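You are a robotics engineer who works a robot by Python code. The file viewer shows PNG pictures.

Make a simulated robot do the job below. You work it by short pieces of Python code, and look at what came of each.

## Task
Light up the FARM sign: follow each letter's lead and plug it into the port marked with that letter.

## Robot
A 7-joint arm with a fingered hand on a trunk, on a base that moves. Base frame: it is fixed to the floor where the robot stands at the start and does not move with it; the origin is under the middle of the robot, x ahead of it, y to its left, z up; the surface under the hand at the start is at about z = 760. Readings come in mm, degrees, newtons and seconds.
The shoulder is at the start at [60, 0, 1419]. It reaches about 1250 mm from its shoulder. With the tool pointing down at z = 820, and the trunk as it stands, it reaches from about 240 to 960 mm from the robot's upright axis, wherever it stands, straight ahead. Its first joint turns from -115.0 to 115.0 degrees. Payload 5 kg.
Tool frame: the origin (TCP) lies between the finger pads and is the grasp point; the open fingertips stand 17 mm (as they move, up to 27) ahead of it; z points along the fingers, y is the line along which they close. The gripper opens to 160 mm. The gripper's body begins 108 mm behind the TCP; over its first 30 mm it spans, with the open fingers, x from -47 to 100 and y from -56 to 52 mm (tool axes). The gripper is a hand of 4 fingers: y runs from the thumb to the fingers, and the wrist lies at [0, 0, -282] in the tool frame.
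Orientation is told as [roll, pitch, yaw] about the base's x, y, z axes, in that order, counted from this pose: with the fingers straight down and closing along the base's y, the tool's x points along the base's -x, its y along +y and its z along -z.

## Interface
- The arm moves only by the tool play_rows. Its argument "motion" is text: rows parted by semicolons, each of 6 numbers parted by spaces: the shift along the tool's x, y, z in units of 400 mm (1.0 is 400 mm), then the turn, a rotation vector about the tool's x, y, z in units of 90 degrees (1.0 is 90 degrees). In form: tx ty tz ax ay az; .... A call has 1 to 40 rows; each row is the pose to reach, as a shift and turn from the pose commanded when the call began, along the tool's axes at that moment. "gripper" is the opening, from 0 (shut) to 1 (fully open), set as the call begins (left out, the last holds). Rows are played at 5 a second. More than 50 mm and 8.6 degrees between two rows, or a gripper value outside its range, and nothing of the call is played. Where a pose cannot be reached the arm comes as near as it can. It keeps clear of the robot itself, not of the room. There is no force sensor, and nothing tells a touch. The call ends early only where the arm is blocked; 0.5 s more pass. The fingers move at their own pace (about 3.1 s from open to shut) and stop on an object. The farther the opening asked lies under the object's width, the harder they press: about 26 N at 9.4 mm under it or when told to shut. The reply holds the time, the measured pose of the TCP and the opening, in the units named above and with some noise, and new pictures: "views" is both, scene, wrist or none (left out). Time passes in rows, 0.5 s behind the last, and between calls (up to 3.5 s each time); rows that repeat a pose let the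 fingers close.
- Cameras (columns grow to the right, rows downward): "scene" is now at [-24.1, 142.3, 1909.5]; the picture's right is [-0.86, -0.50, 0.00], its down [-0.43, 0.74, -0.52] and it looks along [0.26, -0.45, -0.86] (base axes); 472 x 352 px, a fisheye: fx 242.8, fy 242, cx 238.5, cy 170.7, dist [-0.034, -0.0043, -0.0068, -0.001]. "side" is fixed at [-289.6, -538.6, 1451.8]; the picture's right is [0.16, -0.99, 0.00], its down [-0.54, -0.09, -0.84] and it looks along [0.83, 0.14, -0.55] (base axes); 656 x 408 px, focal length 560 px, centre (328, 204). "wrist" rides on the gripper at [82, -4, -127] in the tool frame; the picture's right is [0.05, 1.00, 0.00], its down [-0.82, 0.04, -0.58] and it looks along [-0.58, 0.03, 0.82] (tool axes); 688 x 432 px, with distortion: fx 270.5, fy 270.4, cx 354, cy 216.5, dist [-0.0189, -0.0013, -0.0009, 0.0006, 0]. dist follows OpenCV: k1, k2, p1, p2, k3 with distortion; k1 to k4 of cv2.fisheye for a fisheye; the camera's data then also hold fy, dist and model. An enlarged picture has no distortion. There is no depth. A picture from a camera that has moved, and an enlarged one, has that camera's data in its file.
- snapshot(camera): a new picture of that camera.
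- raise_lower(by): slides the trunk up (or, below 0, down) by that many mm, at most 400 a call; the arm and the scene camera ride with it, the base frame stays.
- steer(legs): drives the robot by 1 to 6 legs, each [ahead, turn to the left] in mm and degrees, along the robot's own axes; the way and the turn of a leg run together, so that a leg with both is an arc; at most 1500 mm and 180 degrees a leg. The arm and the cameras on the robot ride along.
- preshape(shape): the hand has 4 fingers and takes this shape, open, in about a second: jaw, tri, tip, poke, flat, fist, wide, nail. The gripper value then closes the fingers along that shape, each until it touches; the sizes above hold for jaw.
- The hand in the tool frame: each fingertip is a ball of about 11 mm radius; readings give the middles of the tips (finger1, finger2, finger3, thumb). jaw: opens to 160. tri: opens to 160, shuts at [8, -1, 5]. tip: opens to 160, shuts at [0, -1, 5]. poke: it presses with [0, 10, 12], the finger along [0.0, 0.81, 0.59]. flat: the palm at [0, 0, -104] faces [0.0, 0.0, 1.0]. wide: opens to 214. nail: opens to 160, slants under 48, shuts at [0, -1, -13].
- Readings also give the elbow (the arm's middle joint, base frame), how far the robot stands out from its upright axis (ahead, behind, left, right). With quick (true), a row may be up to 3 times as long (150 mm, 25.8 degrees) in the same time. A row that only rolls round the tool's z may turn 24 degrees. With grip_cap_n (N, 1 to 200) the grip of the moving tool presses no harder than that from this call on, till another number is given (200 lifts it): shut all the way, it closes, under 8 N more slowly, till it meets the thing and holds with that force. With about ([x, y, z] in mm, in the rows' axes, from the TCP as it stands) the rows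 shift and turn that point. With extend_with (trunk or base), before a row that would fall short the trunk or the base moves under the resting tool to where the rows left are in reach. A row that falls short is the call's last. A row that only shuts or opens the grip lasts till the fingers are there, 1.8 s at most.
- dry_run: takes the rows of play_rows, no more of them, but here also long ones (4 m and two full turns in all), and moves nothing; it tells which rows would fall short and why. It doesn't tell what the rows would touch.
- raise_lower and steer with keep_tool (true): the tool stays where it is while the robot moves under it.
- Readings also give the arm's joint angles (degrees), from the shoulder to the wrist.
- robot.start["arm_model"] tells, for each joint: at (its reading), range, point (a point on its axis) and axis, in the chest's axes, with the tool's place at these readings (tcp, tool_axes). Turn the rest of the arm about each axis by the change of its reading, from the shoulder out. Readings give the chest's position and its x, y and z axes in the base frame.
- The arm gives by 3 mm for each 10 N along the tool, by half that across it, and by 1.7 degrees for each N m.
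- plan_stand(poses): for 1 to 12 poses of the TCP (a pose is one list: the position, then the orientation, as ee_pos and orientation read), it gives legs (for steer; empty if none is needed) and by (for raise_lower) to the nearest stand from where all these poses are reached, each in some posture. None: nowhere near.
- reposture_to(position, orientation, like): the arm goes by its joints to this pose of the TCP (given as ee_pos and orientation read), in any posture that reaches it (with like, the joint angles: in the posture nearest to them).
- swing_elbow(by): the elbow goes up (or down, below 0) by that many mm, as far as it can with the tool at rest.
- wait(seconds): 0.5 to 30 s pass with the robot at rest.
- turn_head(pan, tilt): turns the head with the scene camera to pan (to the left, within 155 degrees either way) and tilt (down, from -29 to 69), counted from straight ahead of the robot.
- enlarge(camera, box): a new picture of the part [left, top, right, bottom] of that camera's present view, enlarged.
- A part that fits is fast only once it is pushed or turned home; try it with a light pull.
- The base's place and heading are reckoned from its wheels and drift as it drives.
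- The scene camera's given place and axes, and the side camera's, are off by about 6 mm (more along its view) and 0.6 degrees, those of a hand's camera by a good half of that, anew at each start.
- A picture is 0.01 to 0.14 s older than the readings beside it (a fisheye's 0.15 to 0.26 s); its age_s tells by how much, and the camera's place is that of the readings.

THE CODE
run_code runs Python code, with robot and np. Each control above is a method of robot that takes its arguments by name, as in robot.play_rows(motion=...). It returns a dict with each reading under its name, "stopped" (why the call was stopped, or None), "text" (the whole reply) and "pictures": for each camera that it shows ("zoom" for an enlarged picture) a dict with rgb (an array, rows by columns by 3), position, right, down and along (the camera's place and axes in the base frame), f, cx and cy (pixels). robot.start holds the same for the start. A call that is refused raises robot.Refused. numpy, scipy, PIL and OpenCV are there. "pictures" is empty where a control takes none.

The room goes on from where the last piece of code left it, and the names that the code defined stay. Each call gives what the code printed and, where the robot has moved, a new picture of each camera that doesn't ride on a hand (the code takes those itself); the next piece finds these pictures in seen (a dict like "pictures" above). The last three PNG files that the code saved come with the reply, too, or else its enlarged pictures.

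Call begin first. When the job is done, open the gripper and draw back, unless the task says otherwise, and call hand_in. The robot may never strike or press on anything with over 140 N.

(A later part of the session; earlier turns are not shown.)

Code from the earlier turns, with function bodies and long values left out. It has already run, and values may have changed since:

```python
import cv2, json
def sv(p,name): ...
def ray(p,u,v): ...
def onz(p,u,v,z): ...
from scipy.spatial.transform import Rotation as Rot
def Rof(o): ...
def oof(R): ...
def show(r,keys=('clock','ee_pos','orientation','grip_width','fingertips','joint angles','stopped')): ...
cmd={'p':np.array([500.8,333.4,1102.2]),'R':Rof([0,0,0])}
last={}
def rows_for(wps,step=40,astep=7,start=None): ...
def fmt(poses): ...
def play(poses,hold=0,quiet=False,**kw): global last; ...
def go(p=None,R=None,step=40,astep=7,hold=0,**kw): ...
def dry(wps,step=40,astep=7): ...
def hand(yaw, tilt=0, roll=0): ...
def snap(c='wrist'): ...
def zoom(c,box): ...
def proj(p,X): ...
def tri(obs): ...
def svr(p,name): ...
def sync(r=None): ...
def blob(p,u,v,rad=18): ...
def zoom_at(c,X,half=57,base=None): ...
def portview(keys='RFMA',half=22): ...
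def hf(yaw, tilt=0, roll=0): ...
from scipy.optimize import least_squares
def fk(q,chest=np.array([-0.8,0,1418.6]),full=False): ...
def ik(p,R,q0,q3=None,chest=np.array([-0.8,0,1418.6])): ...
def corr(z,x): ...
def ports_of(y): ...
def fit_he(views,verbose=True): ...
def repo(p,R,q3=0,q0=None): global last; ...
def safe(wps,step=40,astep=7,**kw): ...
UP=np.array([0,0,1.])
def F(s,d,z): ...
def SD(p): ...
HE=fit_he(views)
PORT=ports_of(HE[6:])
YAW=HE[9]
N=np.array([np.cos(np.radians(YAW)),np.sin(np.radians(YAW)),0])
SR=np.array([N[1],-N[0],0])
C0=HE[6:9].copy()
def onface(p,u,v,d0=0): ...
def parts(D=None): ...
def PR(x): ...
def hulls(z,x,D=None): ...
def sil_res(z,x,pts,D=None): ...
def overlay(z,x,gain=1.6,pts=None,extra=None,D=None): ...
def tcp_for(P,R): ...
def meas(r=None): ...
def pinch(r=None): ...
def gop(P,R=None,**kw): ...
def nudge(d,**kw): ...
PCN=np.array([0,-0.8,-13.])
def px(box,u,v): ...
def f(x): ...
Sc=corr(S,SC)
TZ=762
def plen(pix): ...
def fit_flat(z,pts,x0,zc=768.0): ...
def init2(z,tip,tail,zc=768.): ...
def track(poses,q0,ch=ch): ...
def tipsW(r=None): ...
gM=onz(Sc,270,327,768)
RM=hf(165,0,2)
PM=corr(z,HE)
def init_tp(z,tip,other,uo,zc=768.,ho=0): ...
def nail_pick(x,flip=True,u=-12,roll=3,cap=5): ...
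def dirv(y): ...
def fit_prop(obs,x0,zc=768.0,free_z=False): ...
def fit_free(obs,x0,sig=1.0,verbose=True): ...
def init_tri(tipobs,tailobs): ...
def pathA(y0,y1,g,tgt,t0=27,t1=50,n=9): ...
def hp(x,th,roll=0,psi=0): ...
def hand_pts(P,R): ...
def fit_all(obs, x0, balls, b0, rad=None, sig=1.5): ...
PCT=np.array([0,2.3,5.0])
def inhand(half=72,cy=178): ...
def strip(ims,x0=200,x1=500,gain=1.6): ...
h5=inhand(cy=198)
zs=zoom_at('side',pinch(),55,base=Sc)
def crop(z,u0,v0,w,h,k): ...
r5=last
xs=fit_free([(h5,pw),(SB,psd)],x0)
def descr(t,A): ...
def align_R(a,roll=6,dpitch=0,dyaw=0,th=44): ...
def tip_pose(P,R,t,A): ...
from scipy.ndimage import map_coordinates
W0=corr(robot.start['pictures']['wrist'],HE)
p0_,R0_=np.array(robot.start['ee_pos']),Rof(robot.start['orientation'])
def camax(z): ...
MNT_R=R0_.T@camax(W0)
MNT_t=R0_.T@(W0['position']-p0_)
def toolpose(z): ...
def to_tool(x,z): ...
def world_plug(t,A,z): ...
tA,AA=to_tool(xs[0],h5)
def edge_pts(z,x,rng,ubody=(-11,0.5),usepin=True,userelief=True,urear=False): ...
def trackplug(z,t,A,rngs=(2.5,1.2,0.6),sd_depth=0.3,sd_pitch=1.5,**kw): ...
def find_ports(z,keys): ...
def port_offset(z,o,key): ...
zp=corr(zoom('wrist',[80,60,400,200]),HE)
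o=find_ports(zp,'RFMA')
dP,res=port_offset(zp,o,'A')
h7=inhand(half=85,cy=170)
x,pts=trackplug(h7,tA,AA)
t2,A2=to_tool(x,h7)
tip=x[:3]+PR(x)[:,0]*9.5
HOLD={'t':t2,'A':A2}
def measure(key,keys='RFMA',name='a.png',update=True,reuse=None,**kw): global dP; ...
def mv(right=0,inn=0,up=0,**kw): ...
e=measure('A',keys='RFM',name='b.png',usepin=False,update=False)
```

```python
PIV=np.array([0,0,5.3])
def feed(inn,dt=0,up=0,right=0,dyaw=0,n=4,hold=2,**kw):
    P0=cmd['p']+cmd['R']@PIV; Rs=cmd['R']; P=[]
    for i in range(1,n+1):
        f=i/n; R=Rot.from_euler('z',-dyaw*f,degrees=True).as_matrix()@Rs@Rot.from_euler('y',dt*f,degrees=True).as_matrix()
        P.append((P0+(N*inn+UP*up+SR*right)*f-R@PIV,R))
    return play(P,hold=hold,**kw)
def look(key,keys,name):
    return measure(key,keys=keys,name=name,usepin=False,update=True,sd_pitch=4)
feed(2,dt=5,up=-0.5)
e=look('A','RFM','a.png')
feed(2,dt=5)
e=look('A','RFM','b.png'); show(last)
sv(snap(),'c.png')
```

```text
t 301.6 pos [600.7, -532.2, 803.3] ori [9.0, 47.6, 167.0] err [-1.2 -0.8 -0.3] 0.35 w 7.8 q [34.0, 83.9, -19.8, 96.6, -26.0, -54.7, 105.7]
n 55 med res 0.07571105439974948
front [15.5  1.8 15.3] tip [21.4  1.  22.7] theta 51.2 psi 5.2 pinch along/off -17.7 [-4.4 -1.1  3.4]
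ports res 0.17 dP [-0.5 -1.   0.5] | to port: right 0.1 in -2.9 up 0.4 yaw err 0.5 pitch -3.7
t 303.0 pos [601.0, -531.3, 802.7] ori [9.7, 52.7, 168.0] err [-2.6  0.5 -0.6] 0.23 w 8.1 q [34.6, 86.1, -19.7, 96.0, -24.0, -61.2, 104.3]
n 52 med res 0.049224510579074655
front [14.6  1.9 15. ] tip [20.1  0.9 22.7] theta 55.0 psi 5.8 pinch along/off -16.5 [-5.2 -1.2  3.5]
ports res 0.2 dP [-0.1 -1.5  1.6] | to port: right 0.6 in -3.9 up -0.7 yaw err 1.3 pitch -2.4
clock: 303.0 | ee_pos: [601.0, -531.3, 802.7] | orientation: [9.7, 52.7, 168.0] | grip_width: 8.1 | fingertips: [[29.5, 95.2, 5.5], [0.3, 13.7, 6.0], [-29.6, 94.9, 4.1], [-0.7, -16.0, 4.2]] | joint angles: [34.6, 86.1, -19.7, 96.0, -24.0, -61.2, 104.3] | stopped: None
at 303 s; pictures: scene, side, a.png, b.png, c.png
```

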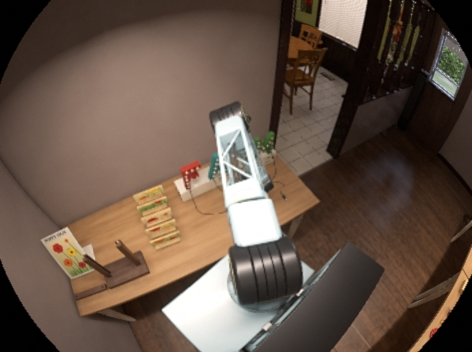

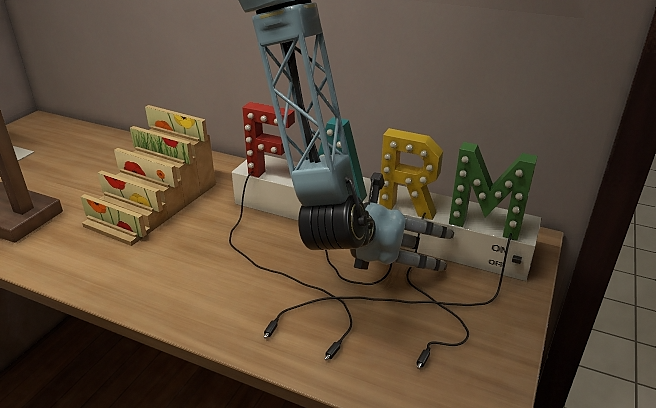

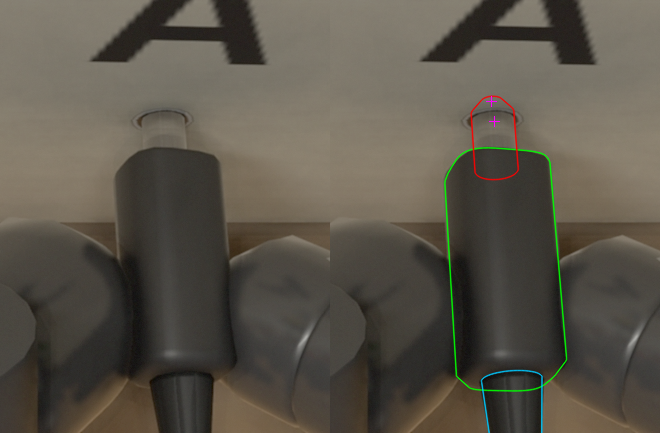

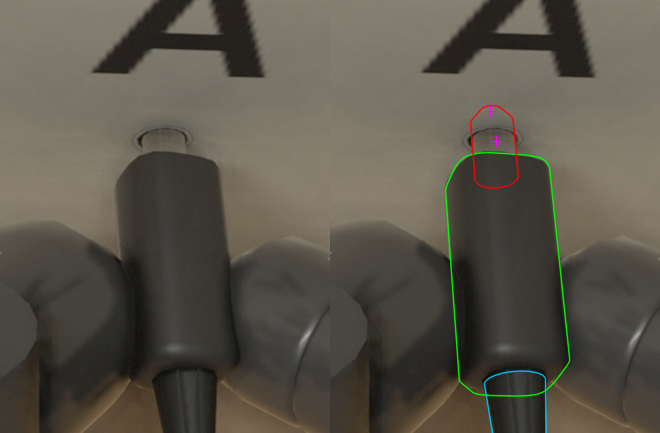

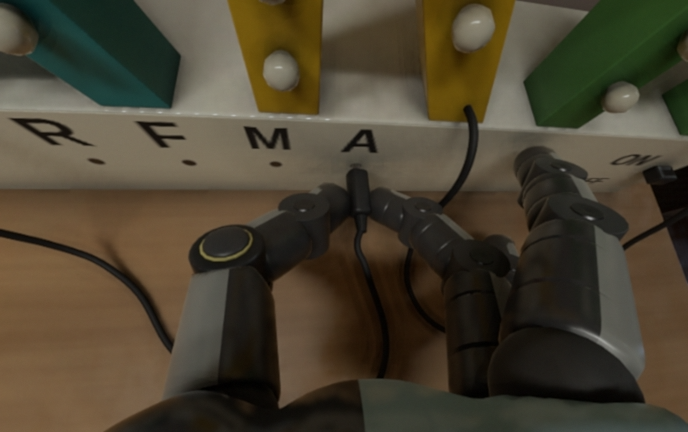

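```python
def view(name,half=72,cy=182):
    h=inhand(half=half,cy=cy); return overlay(h,None)[:,170:540]
feed(2.5,dt=4,dyaw=1.5,up=-0.3); show(last); a=view('a')
feed(2.5,dt=2,dyaw=1); show(last); b=view('b')
sv(np.hstack([a,b]),'a.png'); sv(snap(),'b.png')
```

```text
t 304.2 pos [603.5, -532.0, 802.7] ori [11.0, 56.7, 167.9] err [-2.3  0.4  0. ] 0.08 w 8.2 q [35.2, 87.6, -18.7, 95.6, -20.8, -65.5, 102.4]
clock: 304.2 | ee_pos: [603.5, -532.0, 802.7] | orientation: [11.0, 56.7, 167.9] | grip_width: 8.2 | fingertips: [[29.5, 95.2, 5.5], [0.3, 13.7, 6.0], [-29.6, 94.9, 4.1], [0.1, -16.4, 3.2]] | joint angles: [35.2, 87.6, -18.7, 95.6, -20.8, -65.5, 102.4] | stopped: None
t 305.5 pos [603.8, -532.3, 802.2] ori [11.6, 58.6, 167.4] err [-4.4  0.6 -0.3] 0.21 w 8.2 q [35.5, 88.4, -17.9, 95.2, -18.8, -67.2, 101.4]
clock: 305.5 | ee_pos: [603.8, -532.3, 802.2] | orientation: [11.6, 58.6, 167.4] | grip_width: 8.2 | fingertips: [[29.5, 95.2, 5.5], [0.3, 13.7, 6.0], [-29.6, 94.9, 4.1], [-0.4, -15.0, 2.6]] | joint angles: [35.5, 88.4, -17.9, 95.2, -18.8, -67.2, 101.4] | stopped: None
at 306 s; pictures: scene, side, a.png, b.png
```

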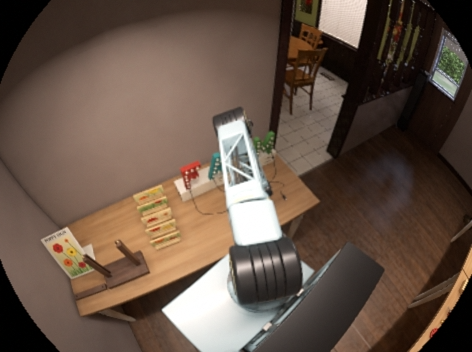

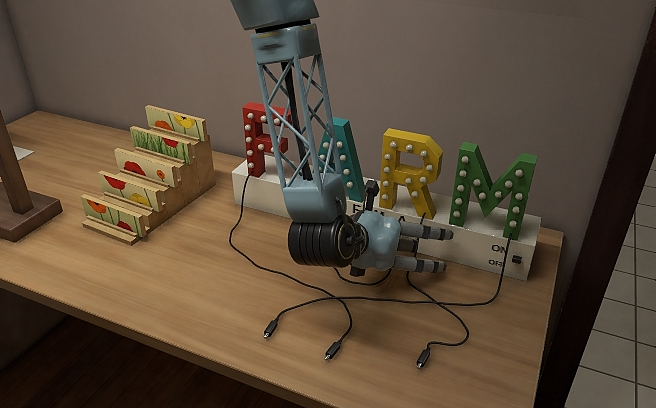

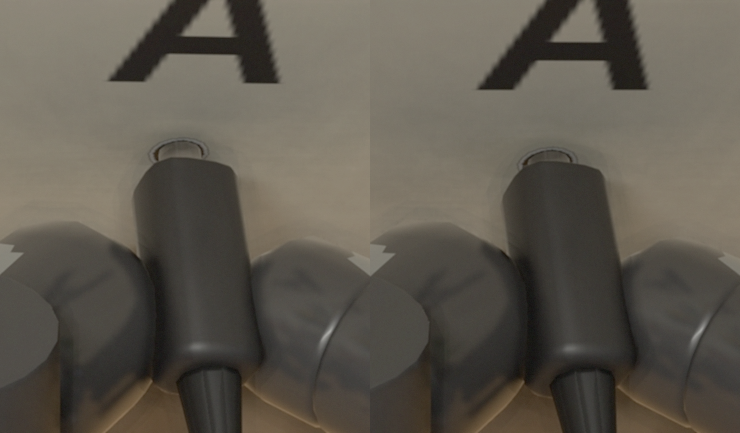

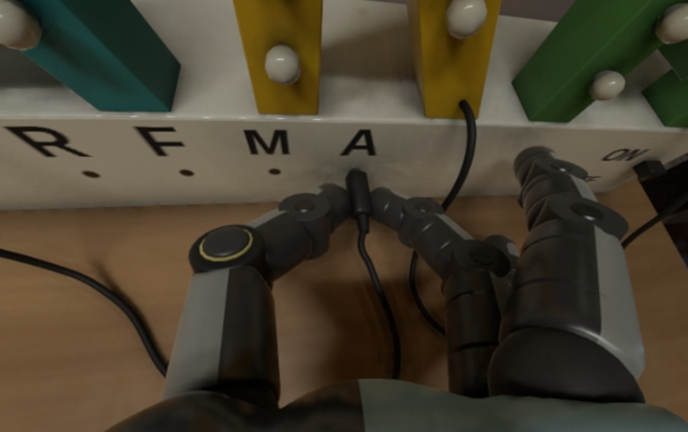

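```python
h8=inhand(half=72,cy=182); sv(overlay(h8,None,2.0),'a.png')
b=corr(snap(),HE); uv=proj(b,[PORT[k] for k in 'RFM']); lo=uv.min(0)-[25,20]; hi=uv.max(0)+[25,20]
zp=corr(zoom('wrist',[max(lo[0],0),max(lo[1],0),hi[0],hi[1]]),HE); o=find_ports(zp,'RFM'); dP,res=port_offset(zp,o,'M'); print(dP,res,zp['position']-h8['position'])
print(proj(h8,PORT['A']+dP))
xi=np.array([*(PORT['A']+dP-N*4.4),YAW,0,10]); sv(overlay(h8,xi,2.0,extra=[PORT['A']+dP]),'b.png')
```

```text
[-0.18847332 -0.87154485 -0.47649354] [ 0.   -0.3  -0.02 -0.07  0.    0.16] [0. 0. 0.]
[349.65129832 163.36074968]
at 306 s; pictures: a.png, b.png
```

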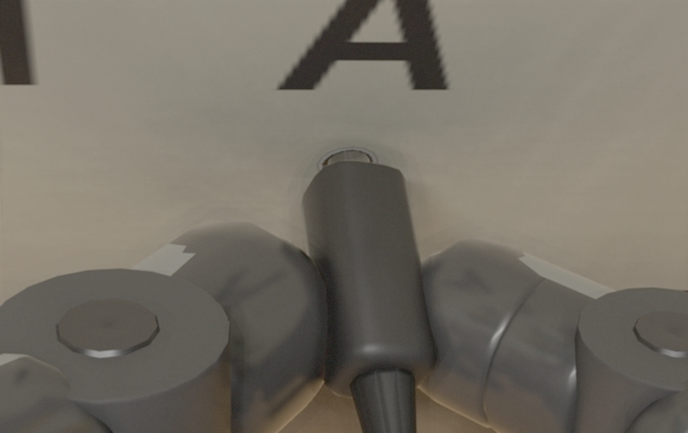

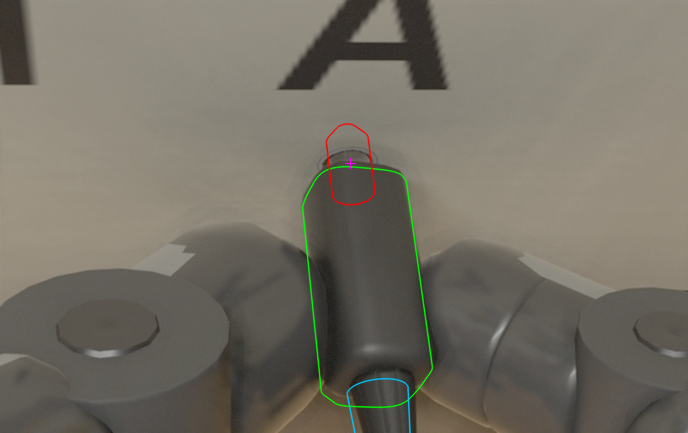

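```python
r=go(hold=4,grip_cap_n=18); show(r); a=view('a')
feed(2.5,up=-0.3); show(last); b=view('b')
feed(2.5); show(last); c=view('b')
sv(np.hstack([a,b,c]),'a.png'); sv(snap(),'b.png')
```

```text
t 306.6 pos [604.1, -532.1, 802.1] ori [11.6, 58.6, 167.4] err [-4.1  0.8 -0.4] 0.21 w 8.1 q [35.5, 88.4, -17.9, 95.2, -18.8, -67.2, 101.4]
clock: 306.6 | ee_pos: [604.1, -532.1, 802.1] | orientation: [11.6, 58.6, 167.4] | grip_width: 8.1 | fingertips: [[30.3, 94.6, 3.7], [0.3, 13.7, 6.0], [-30.2, 95.8, 4.9], [-0.4, -15.0, 2.6]] | joint angles: [35.5, 88.4, -17.9, 95.2, -18.8, -67.2, 101.4] | stopped: None
t 307.9 pos [607.5, -531.8, 800.4] ori [11.6, 58.6, 167.4] err [-3.1  1.8 -1.8] 0.21 w 8.3 q [35.5, 88.5, -17.8, 94.8, -18.7, -66.9, 101.4]
clock: 307.9 | ee_pos: [607.5, -531.8, 800.4] | orientation: [11.6, 58.6, 167.4] | grip_width: 8.3 | fingertips: [[30.3, 94.6, 3.7], [0.3, 13.7, 6.0], [-29.1, 94.9, 4.5], [-0.2, -13.8, 2.8]] | joint angles: [35.5, 88.5, -17.8, 94.8, -18.7, -66.9, 101.4] | stopped: None
t 309.2 pos [608.5, -532.5, 801.3] ori [11.6, 58.4, 167.4] err [-4.5  1.8 -0.9] 0.36 w 8.3 q [35.5, 88.5, -17.8, 94.7, -18.8, -66.6, 101.5]
clock: 309.2 | ee_pos: [608.5, -532.5, 801.3] | orientation: [11.6, 58.4, 167.4] | grip_width: 8.3 | fingertips: [[30.3, 94.6, 3.7], [0.3, 13.7, 6.0], [-29.1, 94.9, 4.5], [-0.2, -13.8, 2.8]] | joint angles: [35.5, 88.5, -17.8, 94.7, -18.8, -66.6, 101.5] | stopped: None
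at 309 s; pictures: scene, side, a.png, b.png
```

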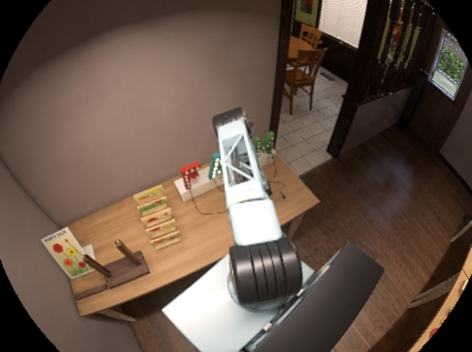

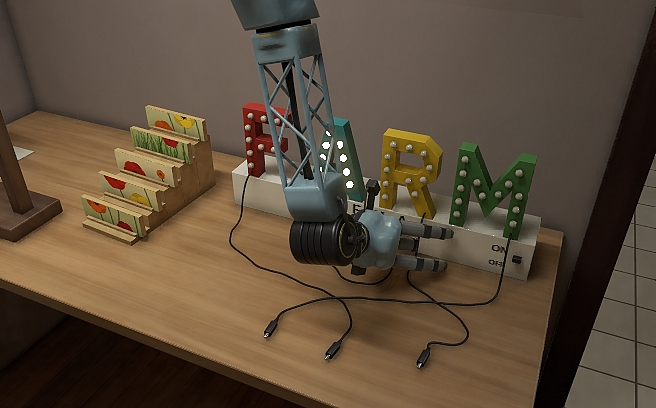

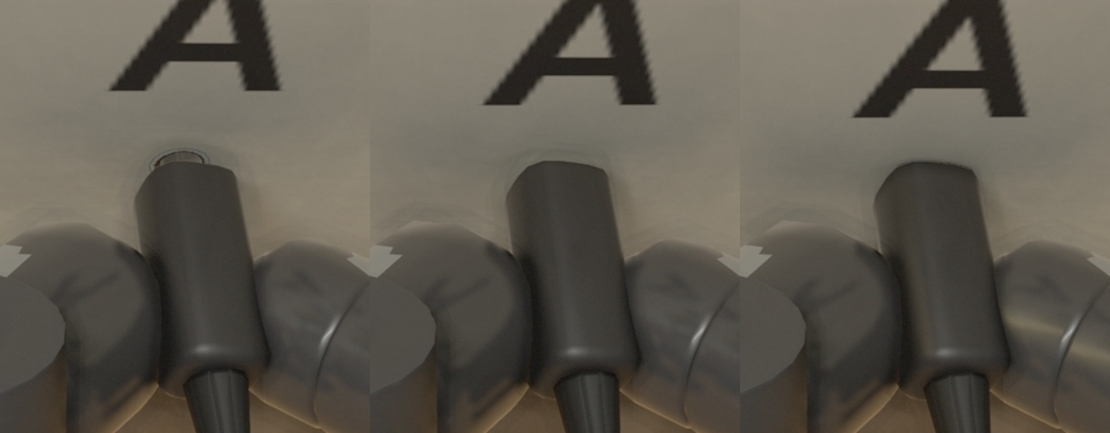

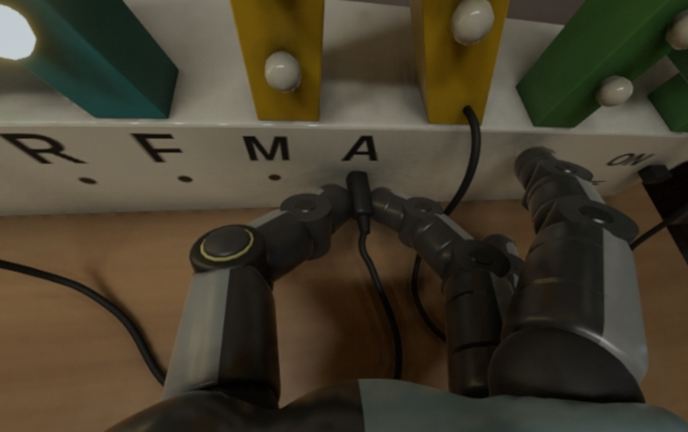

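```python
feed(1.5,n=2); a=view('a')
feed(-5,n=3); show(last); b=view('b')
r=go(hold=4,gripper=26/160); show(r)
mv(0,-15,25,step=6,hold=0)
c=view('c')
mv(0,-70,70,step=20,hold=1)
sv(np.hstack([a,b,c]),'a.png')
z=corr(zoom_at('wrist',PORT['A']-N*15,57),HE); xi=np.array([*PORT['A'],YAW,0,10]); sv(overlay(z,xi),'b.png')
```

```text
t 310.1 pos [608.8, -532.4, 801.0] ori [11.6, 58.4, 167.3] err [-5.6  2.3 -1.2] 0.42 w 8.4 q [35.5, 88.5, -17.7, 94.6, -18.7, -66.5, 101.5]
t 311.2 pos [608.2, -532.3, 801.2] ori [11.5, 58.7, 167.5] err [-1.4  1.  -1. ] 0.05 w 8.3 q [35.6, 88.5, -17.7, 94.7, -18.8, -66.9, 101.4]
clock: 311.2 | ee_pos: [608.2, -532.3, 801.2] | orientation: [11.5, 58.7, 167.5] | grip_width: 8.3 | fingertips: [[30.3, 94.6, 3.7], [0.3, 13.7, 6.0], [-29.1, 94.9, 4.5], [-0.6, -14.7, 3.0]] | joint angles: [35.6, 88.5, -17.7, 94.7, -18.8, -66.9, 101.4] | stopped: None
t 313.1 pos [606.6, -532.8, 802.4] ori [11.6, 58.8, 167.6] err [-3.   0.5  0.2] 0.08 w 24.9 q [35.7, 88.4, -17.8, 94.8, -19.1, -67.1, 101.4]
clock: 313.1 | ee_pos: [606.6, -532.8, 802.4] | orientation: [11.6, 58.8, 167.6] | grip_width: 24.9 | fingertips: [[30.0, 123.5, -12.5], [-0.1, 22.7, 6.9], [-31.1, 124.9, -13.8], [-0.4, -27.1, 4.7]] | joint angles: [35.7, 88.4, -17.8, 94.8, -19.1, -67.1, 101.4] | stopped: None
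t 314.6 pos [595.2, -529.2, 827.1] ori [11.6, 58.7, 167.5] err [ 0.   0.1 -0.1] 0.07 w 24.5 q [35.3, 85.2, -18.6, 99.6, -19.7, -68.8, 101.5]
t 316.1 pos [527.7, -511.1, 895.9] ori [11.6, 58.7, 167.5] err [-0.  -0.5 -1.3] 0.07 w 24.3 q [36.7, 78.0, -21.2, 113.4, -23.7, -76.3, 100.3]
at 316 s; pictures: scene, side, a.png, b.png
```

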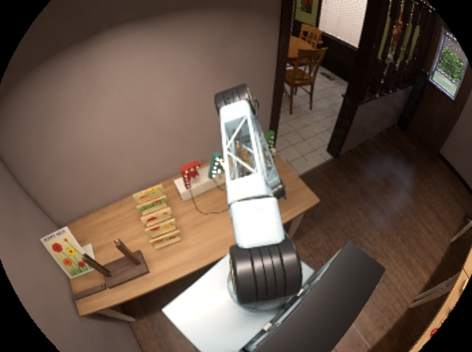

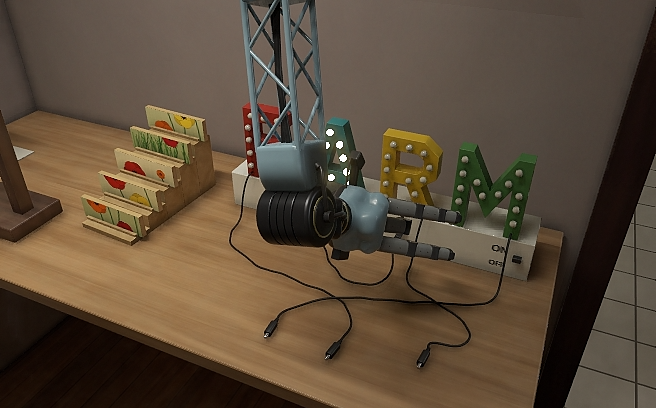

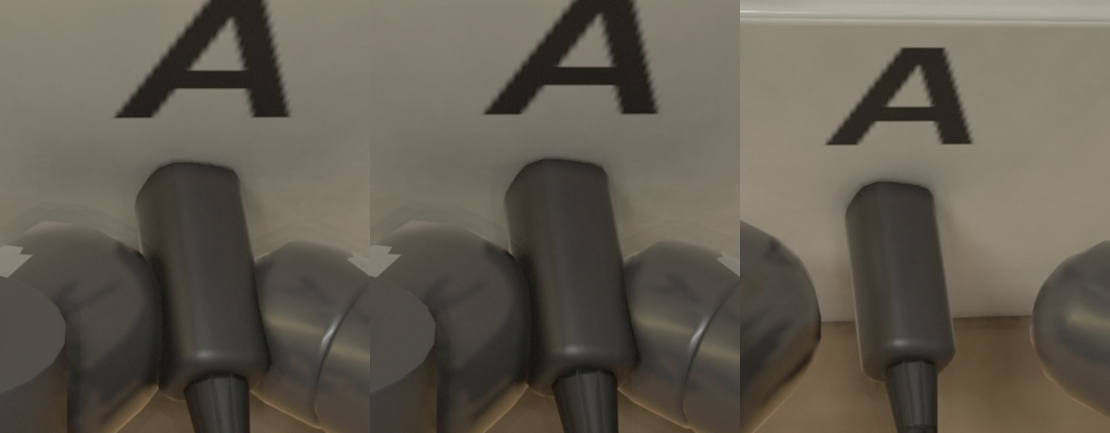

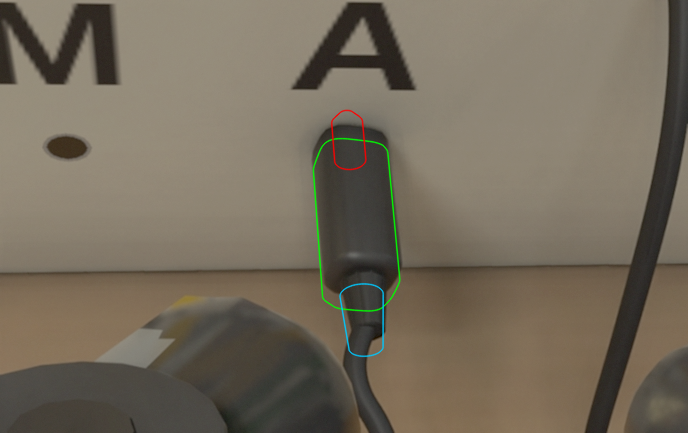

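```python
safe([(F(0,330,1000),hf(-15,30,0))],gripper=0.5)
safe([(F(-200,380,1020),hf(-15,20,0))])
zs=zoom('side',[220,170,540,400]); sv(overlay(zs,None),'a.png')
r=robot.preshape(shape='nail'); PC=PCN.copy()
gM=onz(Sc,270,327,768)
RM=hf(165,0,3)
repo(F(-100,380,1000),RM,-15,[30,60,-15,120,-50,-20,-60])
go(hold=12,gripper=24/160,grip_cap_n=200)
gop([gM[0],gM[1],TZ+55],RM,hold=2); show(last)
z=zoom_at('wrist',gM,57); PM=corr(z,HE); sv(overlay(PM,None,extra=[gM]),'b.png')
```

```text
t 318.1 pos [328.0, -382.5, 999.7] ori [0.1, 30.1, 165.2] err [ 0.2 -0.4 -0.3] 0.2 w 79.7 q [32.7, 58.8, -36.7, 140.9, -53.9, -61.8, 105.4]
would fall short: row 2, 3, 4, 5, 6 (row 2: joint 4 at its end (1 is at the shoulder); short by 12.0 mm and 1.0 degrees; the last pose is in reach with the trunk moved by 150.0 mm; with extend_with the robot looks for a place from which the rows are in reach)
fingertips at the last pose, as now bent (base frame): [[324.0, -301.0, 1043.0], [322.0, -225.0, 1014.0], [269.0, -287.0, 1023.0], [349.0, -125.0, 1015.0]]
Traceback (most recent call last):
  File "code69", line 3, in <module>
    safe([(F(-200,380,1020),hf(-15,20,0))])
    ~~~~^^^^^^^^^^^^^^^^^^^^^^^^^^^^^^^^^^^
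  File "code13", line 15, in safe
    print(t); raise RuntimeError('dry run fails')
              ^^^^^^^^^^^^^^^^^^^^^^^^^^^^^^^^^^^
RuntimeError: dry run fails
at 318 s; pictures: scene, side
```

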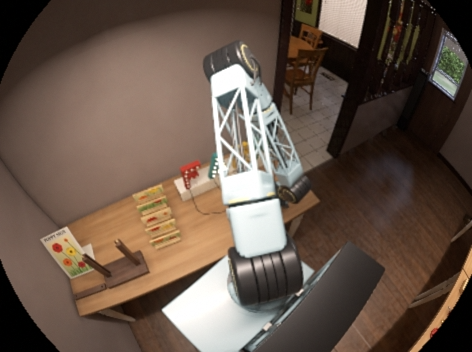

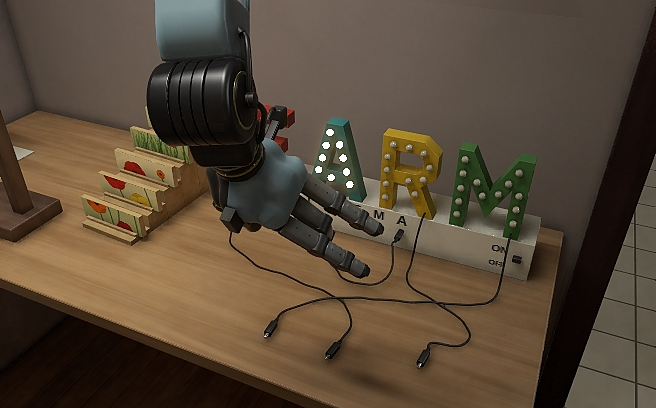

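```python
r=robot.preshape(shape='nail'); PC=PCN.copy()
gM=onz(Sc,270,327,768)
RM=hf(165,0,3)
repo(F(0,380,1000),RM,-15,[30,60,-15,120,-50,-20,-60])
go(hold=12,gripper=24/160,grip_cap_n=200)
gop([gM[0],gM[1],TZ+55],RM,hold=2); show(last)
z=zoom_at('wrist',gM,57); PM=corr(z,HE); sv(overlay(PM,None,extra=[gM]),'b.png')
```

```text
like [  46.7   44.8  -15.   133.9 -108.5  -13.4  -23.9] 0.0
clock: 324.4 | ee_pos: [280.3, -368.7, 999.4] | orientation: [3.0, -0.3, -15.0] | joint angles: [45.4, 45.1, -16.6, 133.9, -106.1, -14.7, -26.1] | chest position: [-0.1, -0.9, 1407.3] | stopped: None
t 329.8 pos [280.8, -368.6, 999.5] ori [3.0, -0.3, -15.1] err [ 1.2  0.1 -0.5] 0.32 w 24.1 q [45.4, 45.1, -16.6, 133.9, -106.0, -14.7, -26.1]
t 331.6 pos [367.8, -337.4, 805.5] ori [3.0, 0.0, -15.1] err [ 0.6 -0.1  1.6] 0.1 w 24.1 q [38.1, 69.7, -10.9, 118.5, -63.8, -14.4, -53.9]
clock: 331.6 | ee_pos: [367.8, -337.4, 805.5] | orientation: [3.0, 0.0, -15.1] | grip_width: 24.1 | fingertips: [[30.3, 125.7, -14.9], [0.2, 21.7, -12.3], [-30.2, 122.8, -12.8], [-0.2, -25.1, -14.6]] | joint angles: [38.1, 69.7, -10.9, 118.5, -63.8, -14.4, -53.9] | stopped: None
at 332 s; pictures: scene, side, b.png
```

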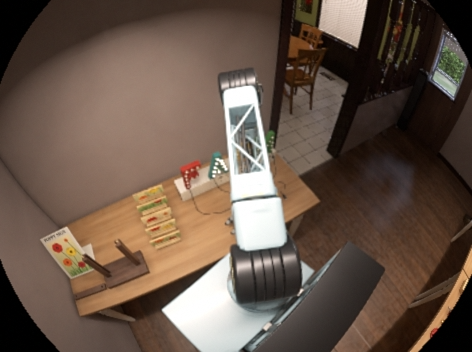

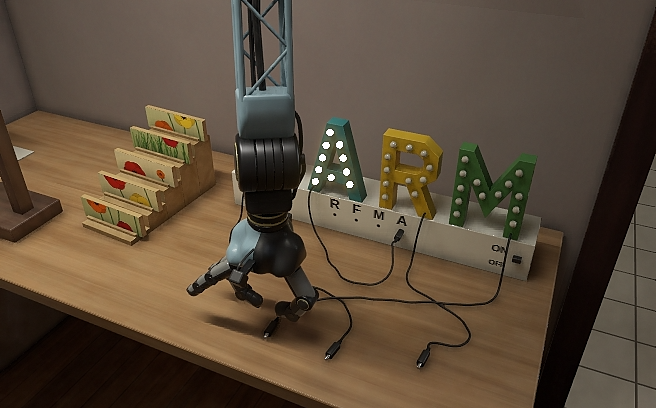

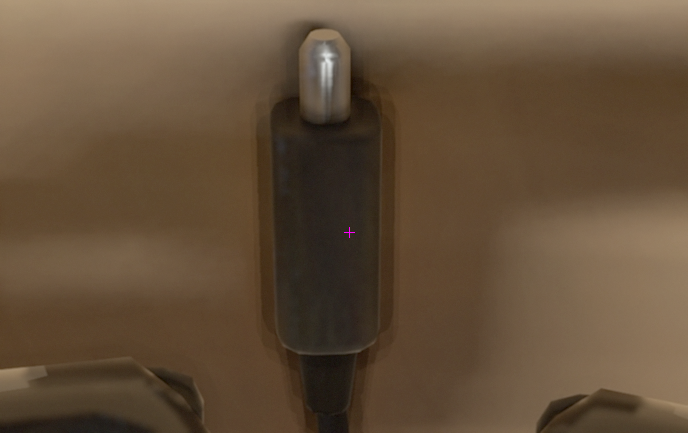

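```python
xM=init_tp(PM,(325,37),(327,354),-27,ho=6); print(xM.round(1),SD(xM[:3]))
nail_pick(xM,u=-12)
R1=hf(182,0,3)
safe([(tcp_for(F(-40,325,845),cmd['R']),cmd['R']),(tcp_for(F(55,440,845),R1),R1),(tcp_for(F(58,446,800),R1),R1)],step=15,astep=4,hold=1); show(last)
sv(snap(),'a.png')
```

```text
len 35.4 expected 36.5
[ 353.8 -335.8  768.   166.6    0.     0. ] [-51.6 317.4 768. ]
t 334.5 pos [365.4, -339.3, 759.6] ori [2.9, 0.1, -13.4] err [ 0.2  0.4 -0.8] 0.15 w 23.9 q [36.6, 75.5, -12.6, 114.5, -61.7, -16.9, -56.0]
pinch [ 365.7 -338.2  772.7] [ 365.5 -338.6  768. ]
t 337.5 pos [365.3, -339.8, 761.4] ori [3.7, 0.0, -13.4] err [ 0.1 -0.1  1. ] 0.7 w 6.7 q [37.9, 75.2, -11.6, 114.4, -63.5, -16.3, -55.4]
clock: 337.5 | ee_pos: [365.3, -339.8, 761.4] | orientation: [3.7, 0.0, -13.4] | grip_width: 6.7 | fingertips: [[29.7, 103.6, -0.8], [0.0, 11.7, -12.0], [-30.3, 105.0, -1.1], [1.0, -17.5, -14.7]] | joint angles: [37.9, 75.2, -11.6, 114.4, -63.5, -16.3, -55.4] | stopped: None
t 338.7 pos [366.5, -339.4, 791.9] ori [3.0, -0.1, -13.4] err [ 1.3  0.3 -0.5] 0.11 w 6.7 q [37.3, 71.6, -12.0, 117.4, -63.7, -15.7, -55.2]
clock: 338.7 | ee_pos: [366.5, -339.4, 791.9] | orientation: [3.0, -0.1, -13.4] | grip_width: 6.7 | fingertips: [[30.3, 100.0, 0.3], [0.0, 11.7, -12.0], [-30.3, 100.8, 1.9], [1.0, -17.5, -14.7]] | joint angles: [37.3, 71.6, -12.0, 117.4, -63.7, -15.7, -55.2] | stopped: None
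t 343.1 pos [202.0, -408.1, 786.1] ori [2.7, 0.1, 1.8] err [ 1.5 -0.  -0.8] 0.37 w 6.5 q [44.6, 77.3, -25.3, 119.2, -66.0, -28.9, -80.5]
clock: 343.1 | ee_pos: [202.0, -408.1, 786.1] | orientation: [2.7, 0.1, 1.8] | grip_width: 6.5 | fingertips: [[30.3, 100.0, 0.3], [0.0, 11.7, -12.0], [-30.3, 100.8, 1.9], [1.0, -17.5, -14.7]] | joint angles: [44.6, 77.3, -25.3, 119.2, -66.0, -28.9, -80.5] | stopped: None
at 343 s; pictures: scene, side, a.png
```

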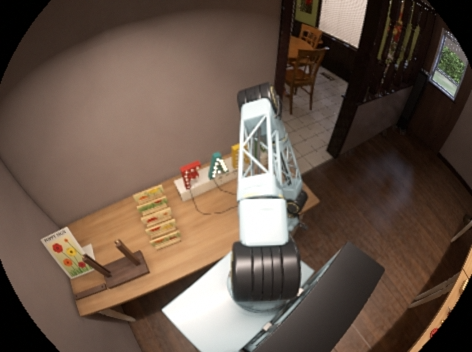

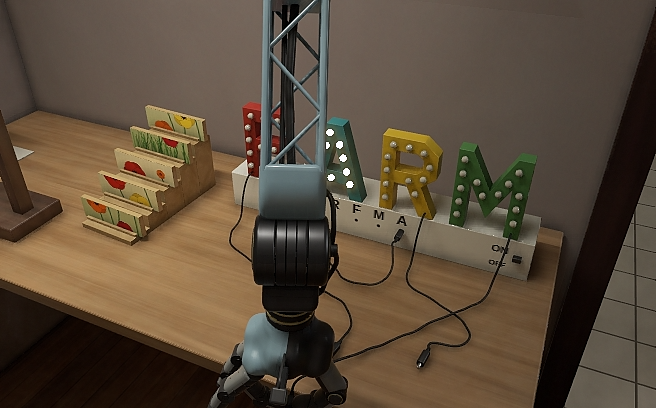

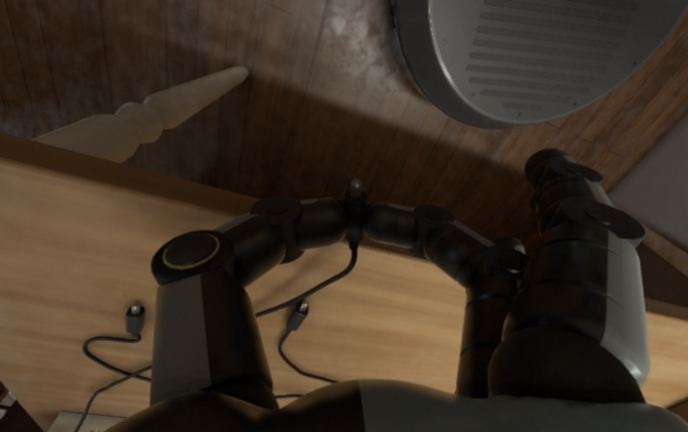

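```python
R1=hf(182,-12,3)
gop(F(58,444,775),R1,step=8,hold=0)
gop(F(58,441,758),R1,step=4,hold=1)
r=go(hold=3,gripper=12/160,quiet=True)
r=go(hold=3,gripper=30/160); show(r)
nudge([0,0,45],step=10,hold=1)
z=zoom_at('wrist',F(58,425,745),75); PM1=corr(z,HE); sv(overlay(PM1,None),'a.png')
sv(snap(),'b.png')
```

```text
t 344.4 pos [204.5, -408.6, 761.4] ori [3.0, -12.1, 1.2] err [-0.7 -0.1 -0.8] 0.22 w 6.5 q [51.0, 81.3, -25.1, 117.6, -61.9, -42.3, -89.8]
t 346.0 pos [207.4, -410.0, 744.8] ori [3.0, -12.2, 1.2] err [-0.7 -0.7 -0.4] 0.29 w 6.3 q [51.0, 83.2, -24.6, 115.7, -61.1, -42.2, -89.7]
t 349.9 pos [207.4, -410.0, 744.9] ori [3.0, -12.1, 1.2] err [-0.7 -0.7 -0.3] 0.22 w 26.5 q [51.0, 83.2, -24.6, 115.7, -61.1, -42.2, -89.8]
clock: 349.9 | ee_pos: [207.4, -410.0, 744.9] | orientation: [3.0, -12.1, 1.2] | grip_width: 26.5 | fingertips: [[29.9, 122.4, -14.0], [-0.4, 24.9, -10.8], [-30.0, 125.5, -14.6], [-0.4, -28.0, -13.8]] | joint angles: [51.0, 83.2, -24.6, 115.7, -61.1, -42.2, -89.8] | stopped: None
t 351.3 pos [208.4, -410.0, 791.6] ori [2.9, -12.0, 1.4] err [ 0.3 -0.7  1.4] 0.16 w 26.5 q [50.3, 78.1, -26.1, 120.1, -63.7, -42.4, -88.8]
at 351 s; pictures: scene, side, a.png, b.png
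```

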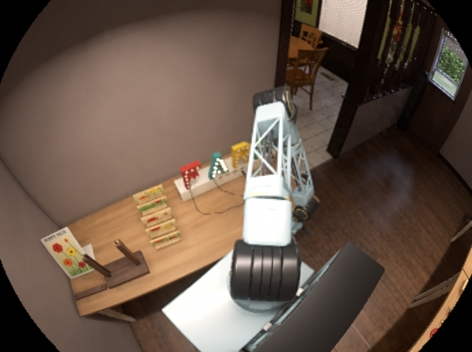

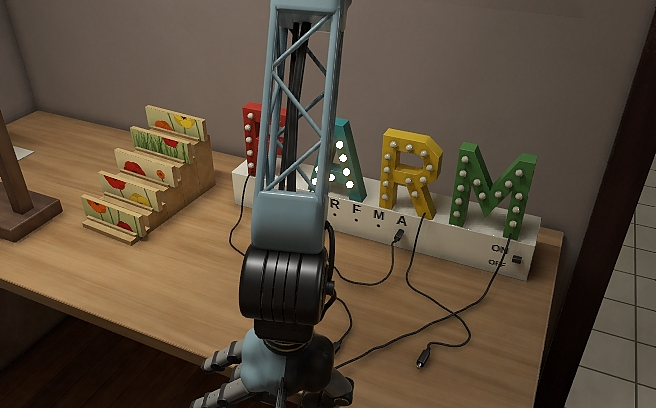

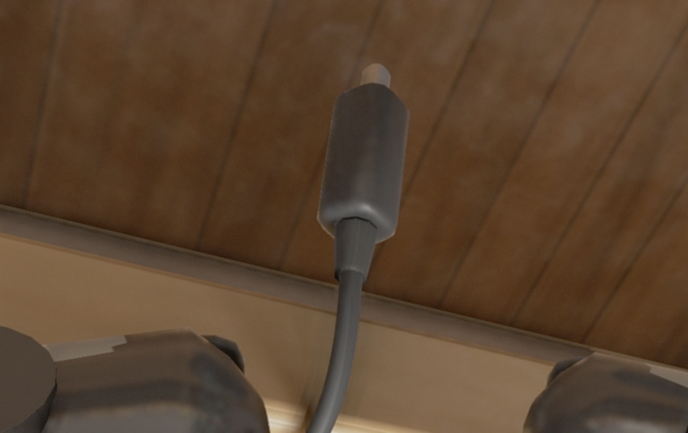

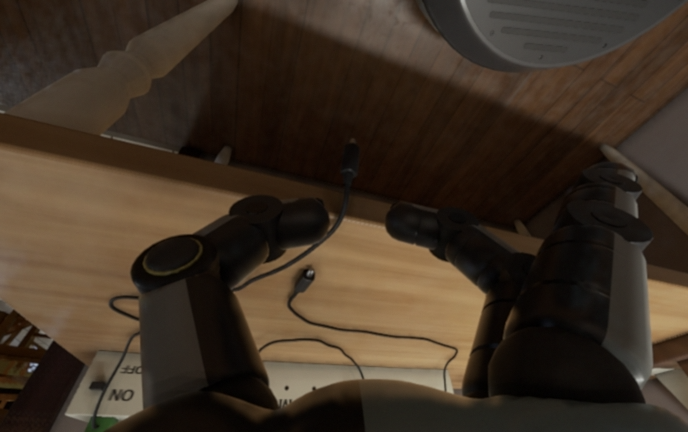

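```python
robot.wait(seconds=2)
z=zoom_at('wrist',F(58,425,745),75); PM1=corr(z,HE); sv(overlay(PM1,None),'a.png')
safe([(tcp_for(F(58,470,800),hf(230,-20,0)),hf(230,-20,0))],hold=2)
W=corr(snap(),HE); sv(overlay(W,None),'b.png')
z=zoom_at('wrist',F(58,420,715),80); PM2=corr(z,HE); sv(overlay(PM2,None),'c.png')
```

```text
t 355.2 pos [181.9, -399.8, 787.0] ori [0.2, -20.0, 49.9] err [ 0.3 -1.5 -0.8] 0.19 w 26.5 q [49.4, 82.9, -32.9, 114.1, -83.8, -52.0, -119.3]
at 355 s; pictures: scene, side, a.png, b.png, c.png
```

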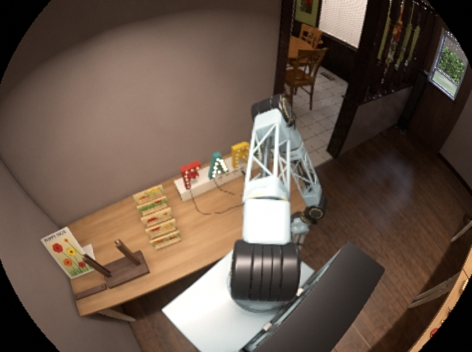

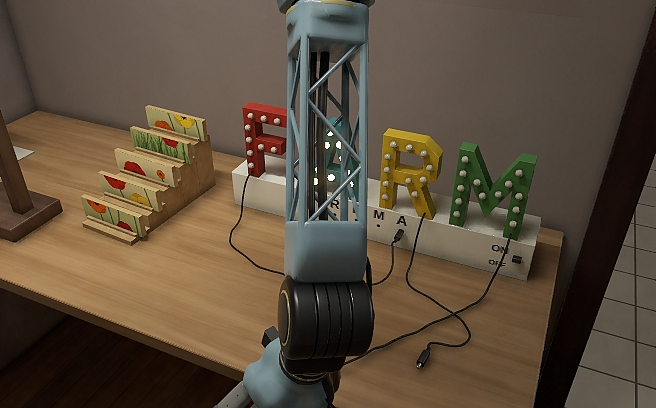

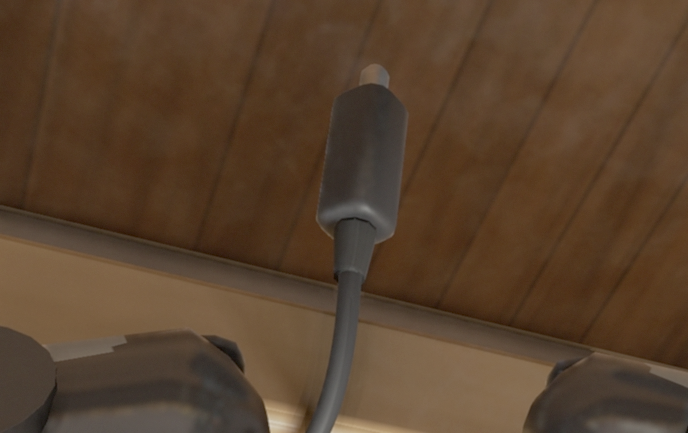

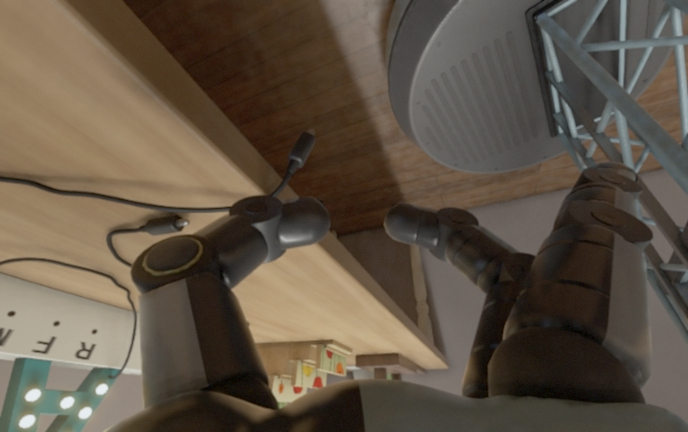

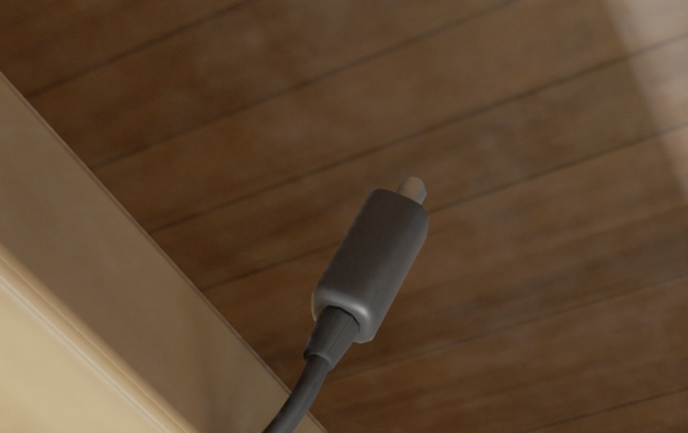

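```python
x0=init_tri([(PM1,375,70),(PM2,415,184)],[(PM1,350,274),(PM2,319,359)]); print(x0.round(1),SD(x0[:3]))
pw={'b':[(333,101),(325,160),(317,212),(408,114),(402,170),(395,230),(375,84),(355,89),(395,98)],'p':[(361,75),(389,78),(375,64)],'r':[(335,245),(334,270),(374,250),(367,274)]}
p2={'b':[(374,191),(345,238),(316,288),(427,232),(400,282),(372,336),(385,188),(422,206),(428,218)],'p':[(403,184),(425,198),(415,177)],'r':[(304,352),(333,367)]}
xs=fit_free([(PM1,pw),(PM2,p2)],x0+[0,0,0,0,0,30]); xM=xs[0]; print(xM.round(1),SD(xM[:3]),SD(xM[:3]-PR(xM)[:,0]*21))
sv(overlay(PM1,xs[0]),'a.png'); sv(overlay(PM2,xs[1]),'b.png')
```

```text
len 45.8 [0.3, 0.3] [0.3, 0.3]
[ 222.9 -407.8  705.7  158.   -73.2    0. ] [ 52.8 424.2 705.7]
res [ 0.1 -0.   0.1  0.2 -0.  -0.2  0.  -0.1 -0.3 -0.1 -0.   0.  -0.1 -0.1  0.3 -0.1 -0.1  0.1  0.   0.1 -0.3 -0.   0.1  0.1 -0.1 -0.5 -0.1 -0.  -0.1  0.   0.4
 -0.   0.1] off [ 1.4 -0.1]
[ 224.7 -407.6  704.1  158.9  -72.1   35.7] [ 52.1 422.5 704.1] [ 52.8 416.1 724.1]
at 355 s; pictures: a.png, b.png
```

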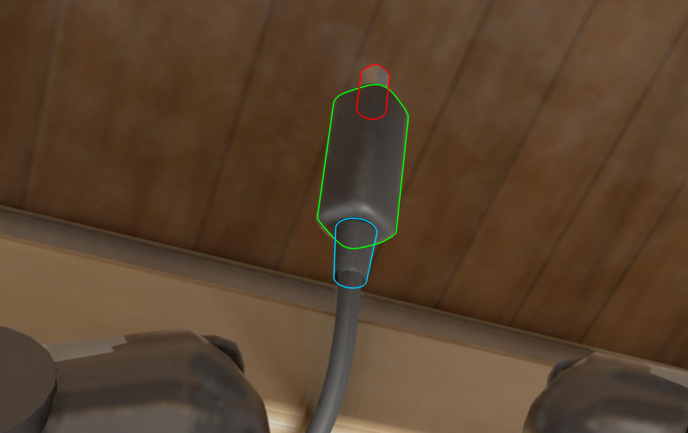

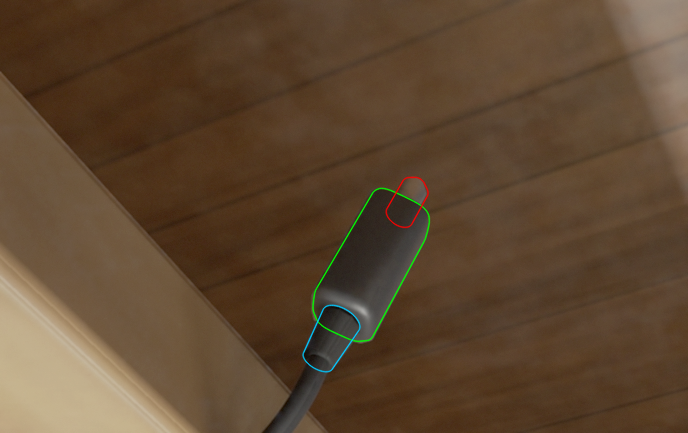

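```python
EDGE=394.5
def hand_model(sq=False,w=24):
    h=(w-24)/2; P={}
    def ball(c,r): 
        v=np.random.RandomState(0).randn(200,3); return np.array(c)+r*v/np.linalg.norm(v,axis=1)[:,None]
    def disc(c,r,hw):
        t=np.linspace(0,2*np.pi,24); return np.vstack([np.c_[np.full(24,c[0]+x),c[1]+r*np.cos(t),c[2]+r*np.sin(t)] for x in np.linspace(-hw,hw,7)])
    def link(a,b,r): return np.vstack([ball(np.array(a)+(np.array(b)-a)*t,r) for t in np.linspace(0,1,5)])
    a,b,c=[0,-22-h,4],[0,-34-h,-22],[0,-60-h*0.6,-50]
    P['thumb']=np.vstack([link(a,b,12.6),disc(b,14,12.5),link(b,c,13),disc(c,17,17),ball([0,-24-h,15],4)])
    a,b,c=[0,24+h,6],[0,49+h,-14],[0,68+h*0.6,-52]
    P['f2']=np.vstack([link(a,b,10.5),disc(b,12,11),link(b,c,11.5),disc(c,13,11)])
    for n,x in(('idleR',-30),('idleF',30)):
        a,b,c,d=([x,100,2],[x,87,-23],[x,68,-52],[x,38,-88]) if sq else ([x,123,-14],[x,103,-33],[x,78,-58],[x,38,-88])
        P[n]=np.vstack([link(a,b,10.5),disc(b,11.5,11),link(b,c,11.5),disc(c,13,11),link(c,d,12)])
    return P
def clear(P,R,sq=False,w=24):
    t=tcp_for(P,R); out={}
    for n,X in hand_model(sq,w).items():
        Y=X@R.T+t; d=-(Y-C0)@N-EDGE; s=(Y-C0)@SR-368; dz=np.maximum(Y[:,2]-TZ,730-Y[:,2]); q=np.stack([d,dz,s],1)
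        out[n]=round(float((np.linalg.norm(np.maximum(q,0),axis=1)+np.minimum(q.max(1),0)).min()),1)
    return out
r=robot.preshape(shape='tip') if False else None
PC=PCT.copy()
g=xM[:3]-PR(xM)[:,0]*20.5
for th in(48,54):
  for ro in(10,15,20,25):
    R=hp(xM,th,ro,3); print(th,ro,oof(R).round(0),clear(g,R),clear(g,R,True,10))
```

```text
48 10 [  6. -25. -15.] {'thumb': 9.9, 'f2': 12.6, 'idleR': 0.1, 'idleF': 52.9} {'thumb': 10.0, 'f2': 12.4, 'idleR': -9.5, 'idleF': 45.4}
48 15 [  8. -25. -11.] {'thumb': 8.3, 'f2': 14.3, 'idleR': 9.7, 'idleF': 62.6} {'thumb': 8.8, 'f2': 13.5, 'idleR': -1.2, 'idleF': 53.0}
48 20 [ 10. -26.  -7.] {'thumb': 6.8, 'f2': 16.1, 'idleR': 20.1, 'idleF': 70.6} {'thumb': 7.6, 'f2': 14.7, 'idleR': 7.2, 'idleF': 60.6}
48 25 [ 11. -26.  -3.] {'thumb': 1.2, 'f2': 17.8, 'idleR': 30.4, 'idleF': 77.4} {'thumb': 2.4, 'f2': 15.9, 'idleR': 15.6, 'idleF': 68.1}
54 10 [  6. -19. -14.] {'thumb': 10.1, 'f2': 12.8, 'idleR': -3.0, 'idleF': 52.2} {'thumb': 10.1, 'f2': 12.6, 'idleR': -11.0, 'idleF': 46.0}
54 15 [  8. -19. -10.] {'thumb': 8.0, 'f2': 14.4, 'idleR': 6.6, 'idleF': 61.3} {'thumb': 8.9, 'f2': 13.6, 'idleR': -2.7, 'idleF': 53.8}
54 20 [  9. -20.  -6.] {'thumb': 2.8, 'f2': 16.1, 'idleR': 16.8, 'idleF': 68.6} {'thumb': 3.7, 'f2': 14.7, 'idleR': 5.8, 'idleF': 61.4}
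54 25 [ 11. -21.  -2.] {'thumb': -3.3, 'f2': 17.8, 'idleR': 27.2, 'idleF': 75.3} {'thumb': -2.1, 'f2': 15.8, 'idleR': 14.2, 'idleF': 67.7}
at 355 s; pictures: none, as the robot has not moved
```

```python
RG_=hp(xM,52,18,3)
safe([(F(50,450,930),hf(175,-10,0))])
r=robot.preshape(shape='tip'); PC=PCT.copy()
go(hold=14,gripper=24/160,grip_cap_n=200); show(last)
Pp=PR([0,0,0,xM[3],xM[4],0])
pre=g-RG_[:,2]*25-N*12
safe([(tcp_for(pre+[0,0,60],RG_),RG_),(tcp_for(pre,RG_),RG_)],step=20,hold=2); show(last); print(clear(pre,RG_))
z=zoom_at('wrist',g+PR(xM)[:,0]*6,66); PM3=corr(z,HE); sv(overlay(PM3,xM,extra=[pinch()]),'a.png')
```

```text
t 357.3 pos [199.4, -398.2, 929.4] ori [0.0, -9.9, -5.0] err [ 0.6 -0.  -0.6] 0.1 w 26.5 q [45.1, 61.8, -32.2, 134.5, -66.0, -40.2, -83.2]
t 364.2 pos [199.4, -398.1, 929.2] ori [0.0, -9.9, -4.9] err [ 0.6  0.1 -0.8] 0.14 w 23.8 q [45.1, 61.9, -32.2, 134.4, -66.1, -40.2, -83.2]
clock: 364.2 | ee_pos: [199.4, -398.1, 929.2] | orientation: [0.0, -9.9, -4.9] | grip_width: 23.8 | fingertips: [[29.9, 125.1, -15.3], [-0.1, 22.6, 6.1], [-30.2, 124.6, -15.1], [-0.4, -25.1, 3.7]] | joint angles: [45.1, 61.9, -32.2, 134.4, -66.1, -40.2, -83.2] | stopped: None
t 366.8 pos [206.5, -411.6, 750.7] ori [8.9, -21.7, -7.9] err [-0.9  0.4 -0.1] 0.22 w 23.8 q [58.7, 83.9, -23.9, 113.9, -68.1, -51.2, -83.5]
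clock: 366.8 | ee_pos: [206.5, -411.6, 750.7] | orientation: [8.9, -21.7, -7.9] | grip_width: 23.8 | fingertips: [[29.9, 125.1, -15.3], [-0.1, 22.6, 6.1], [-30.2, 124.6, -15.1], [-0.4, -25.1, 3.7]] | joint angles: [58.7, 83.9, -23.9, 113.9, -68.1, -51.2, -83.5] | stopped: None
{'thumb': 25.6, 'f2': 35.5, 'idleR': 42.4, 'idleF': 88.5}
at 367 s; pictures: scene, side, a.png
```

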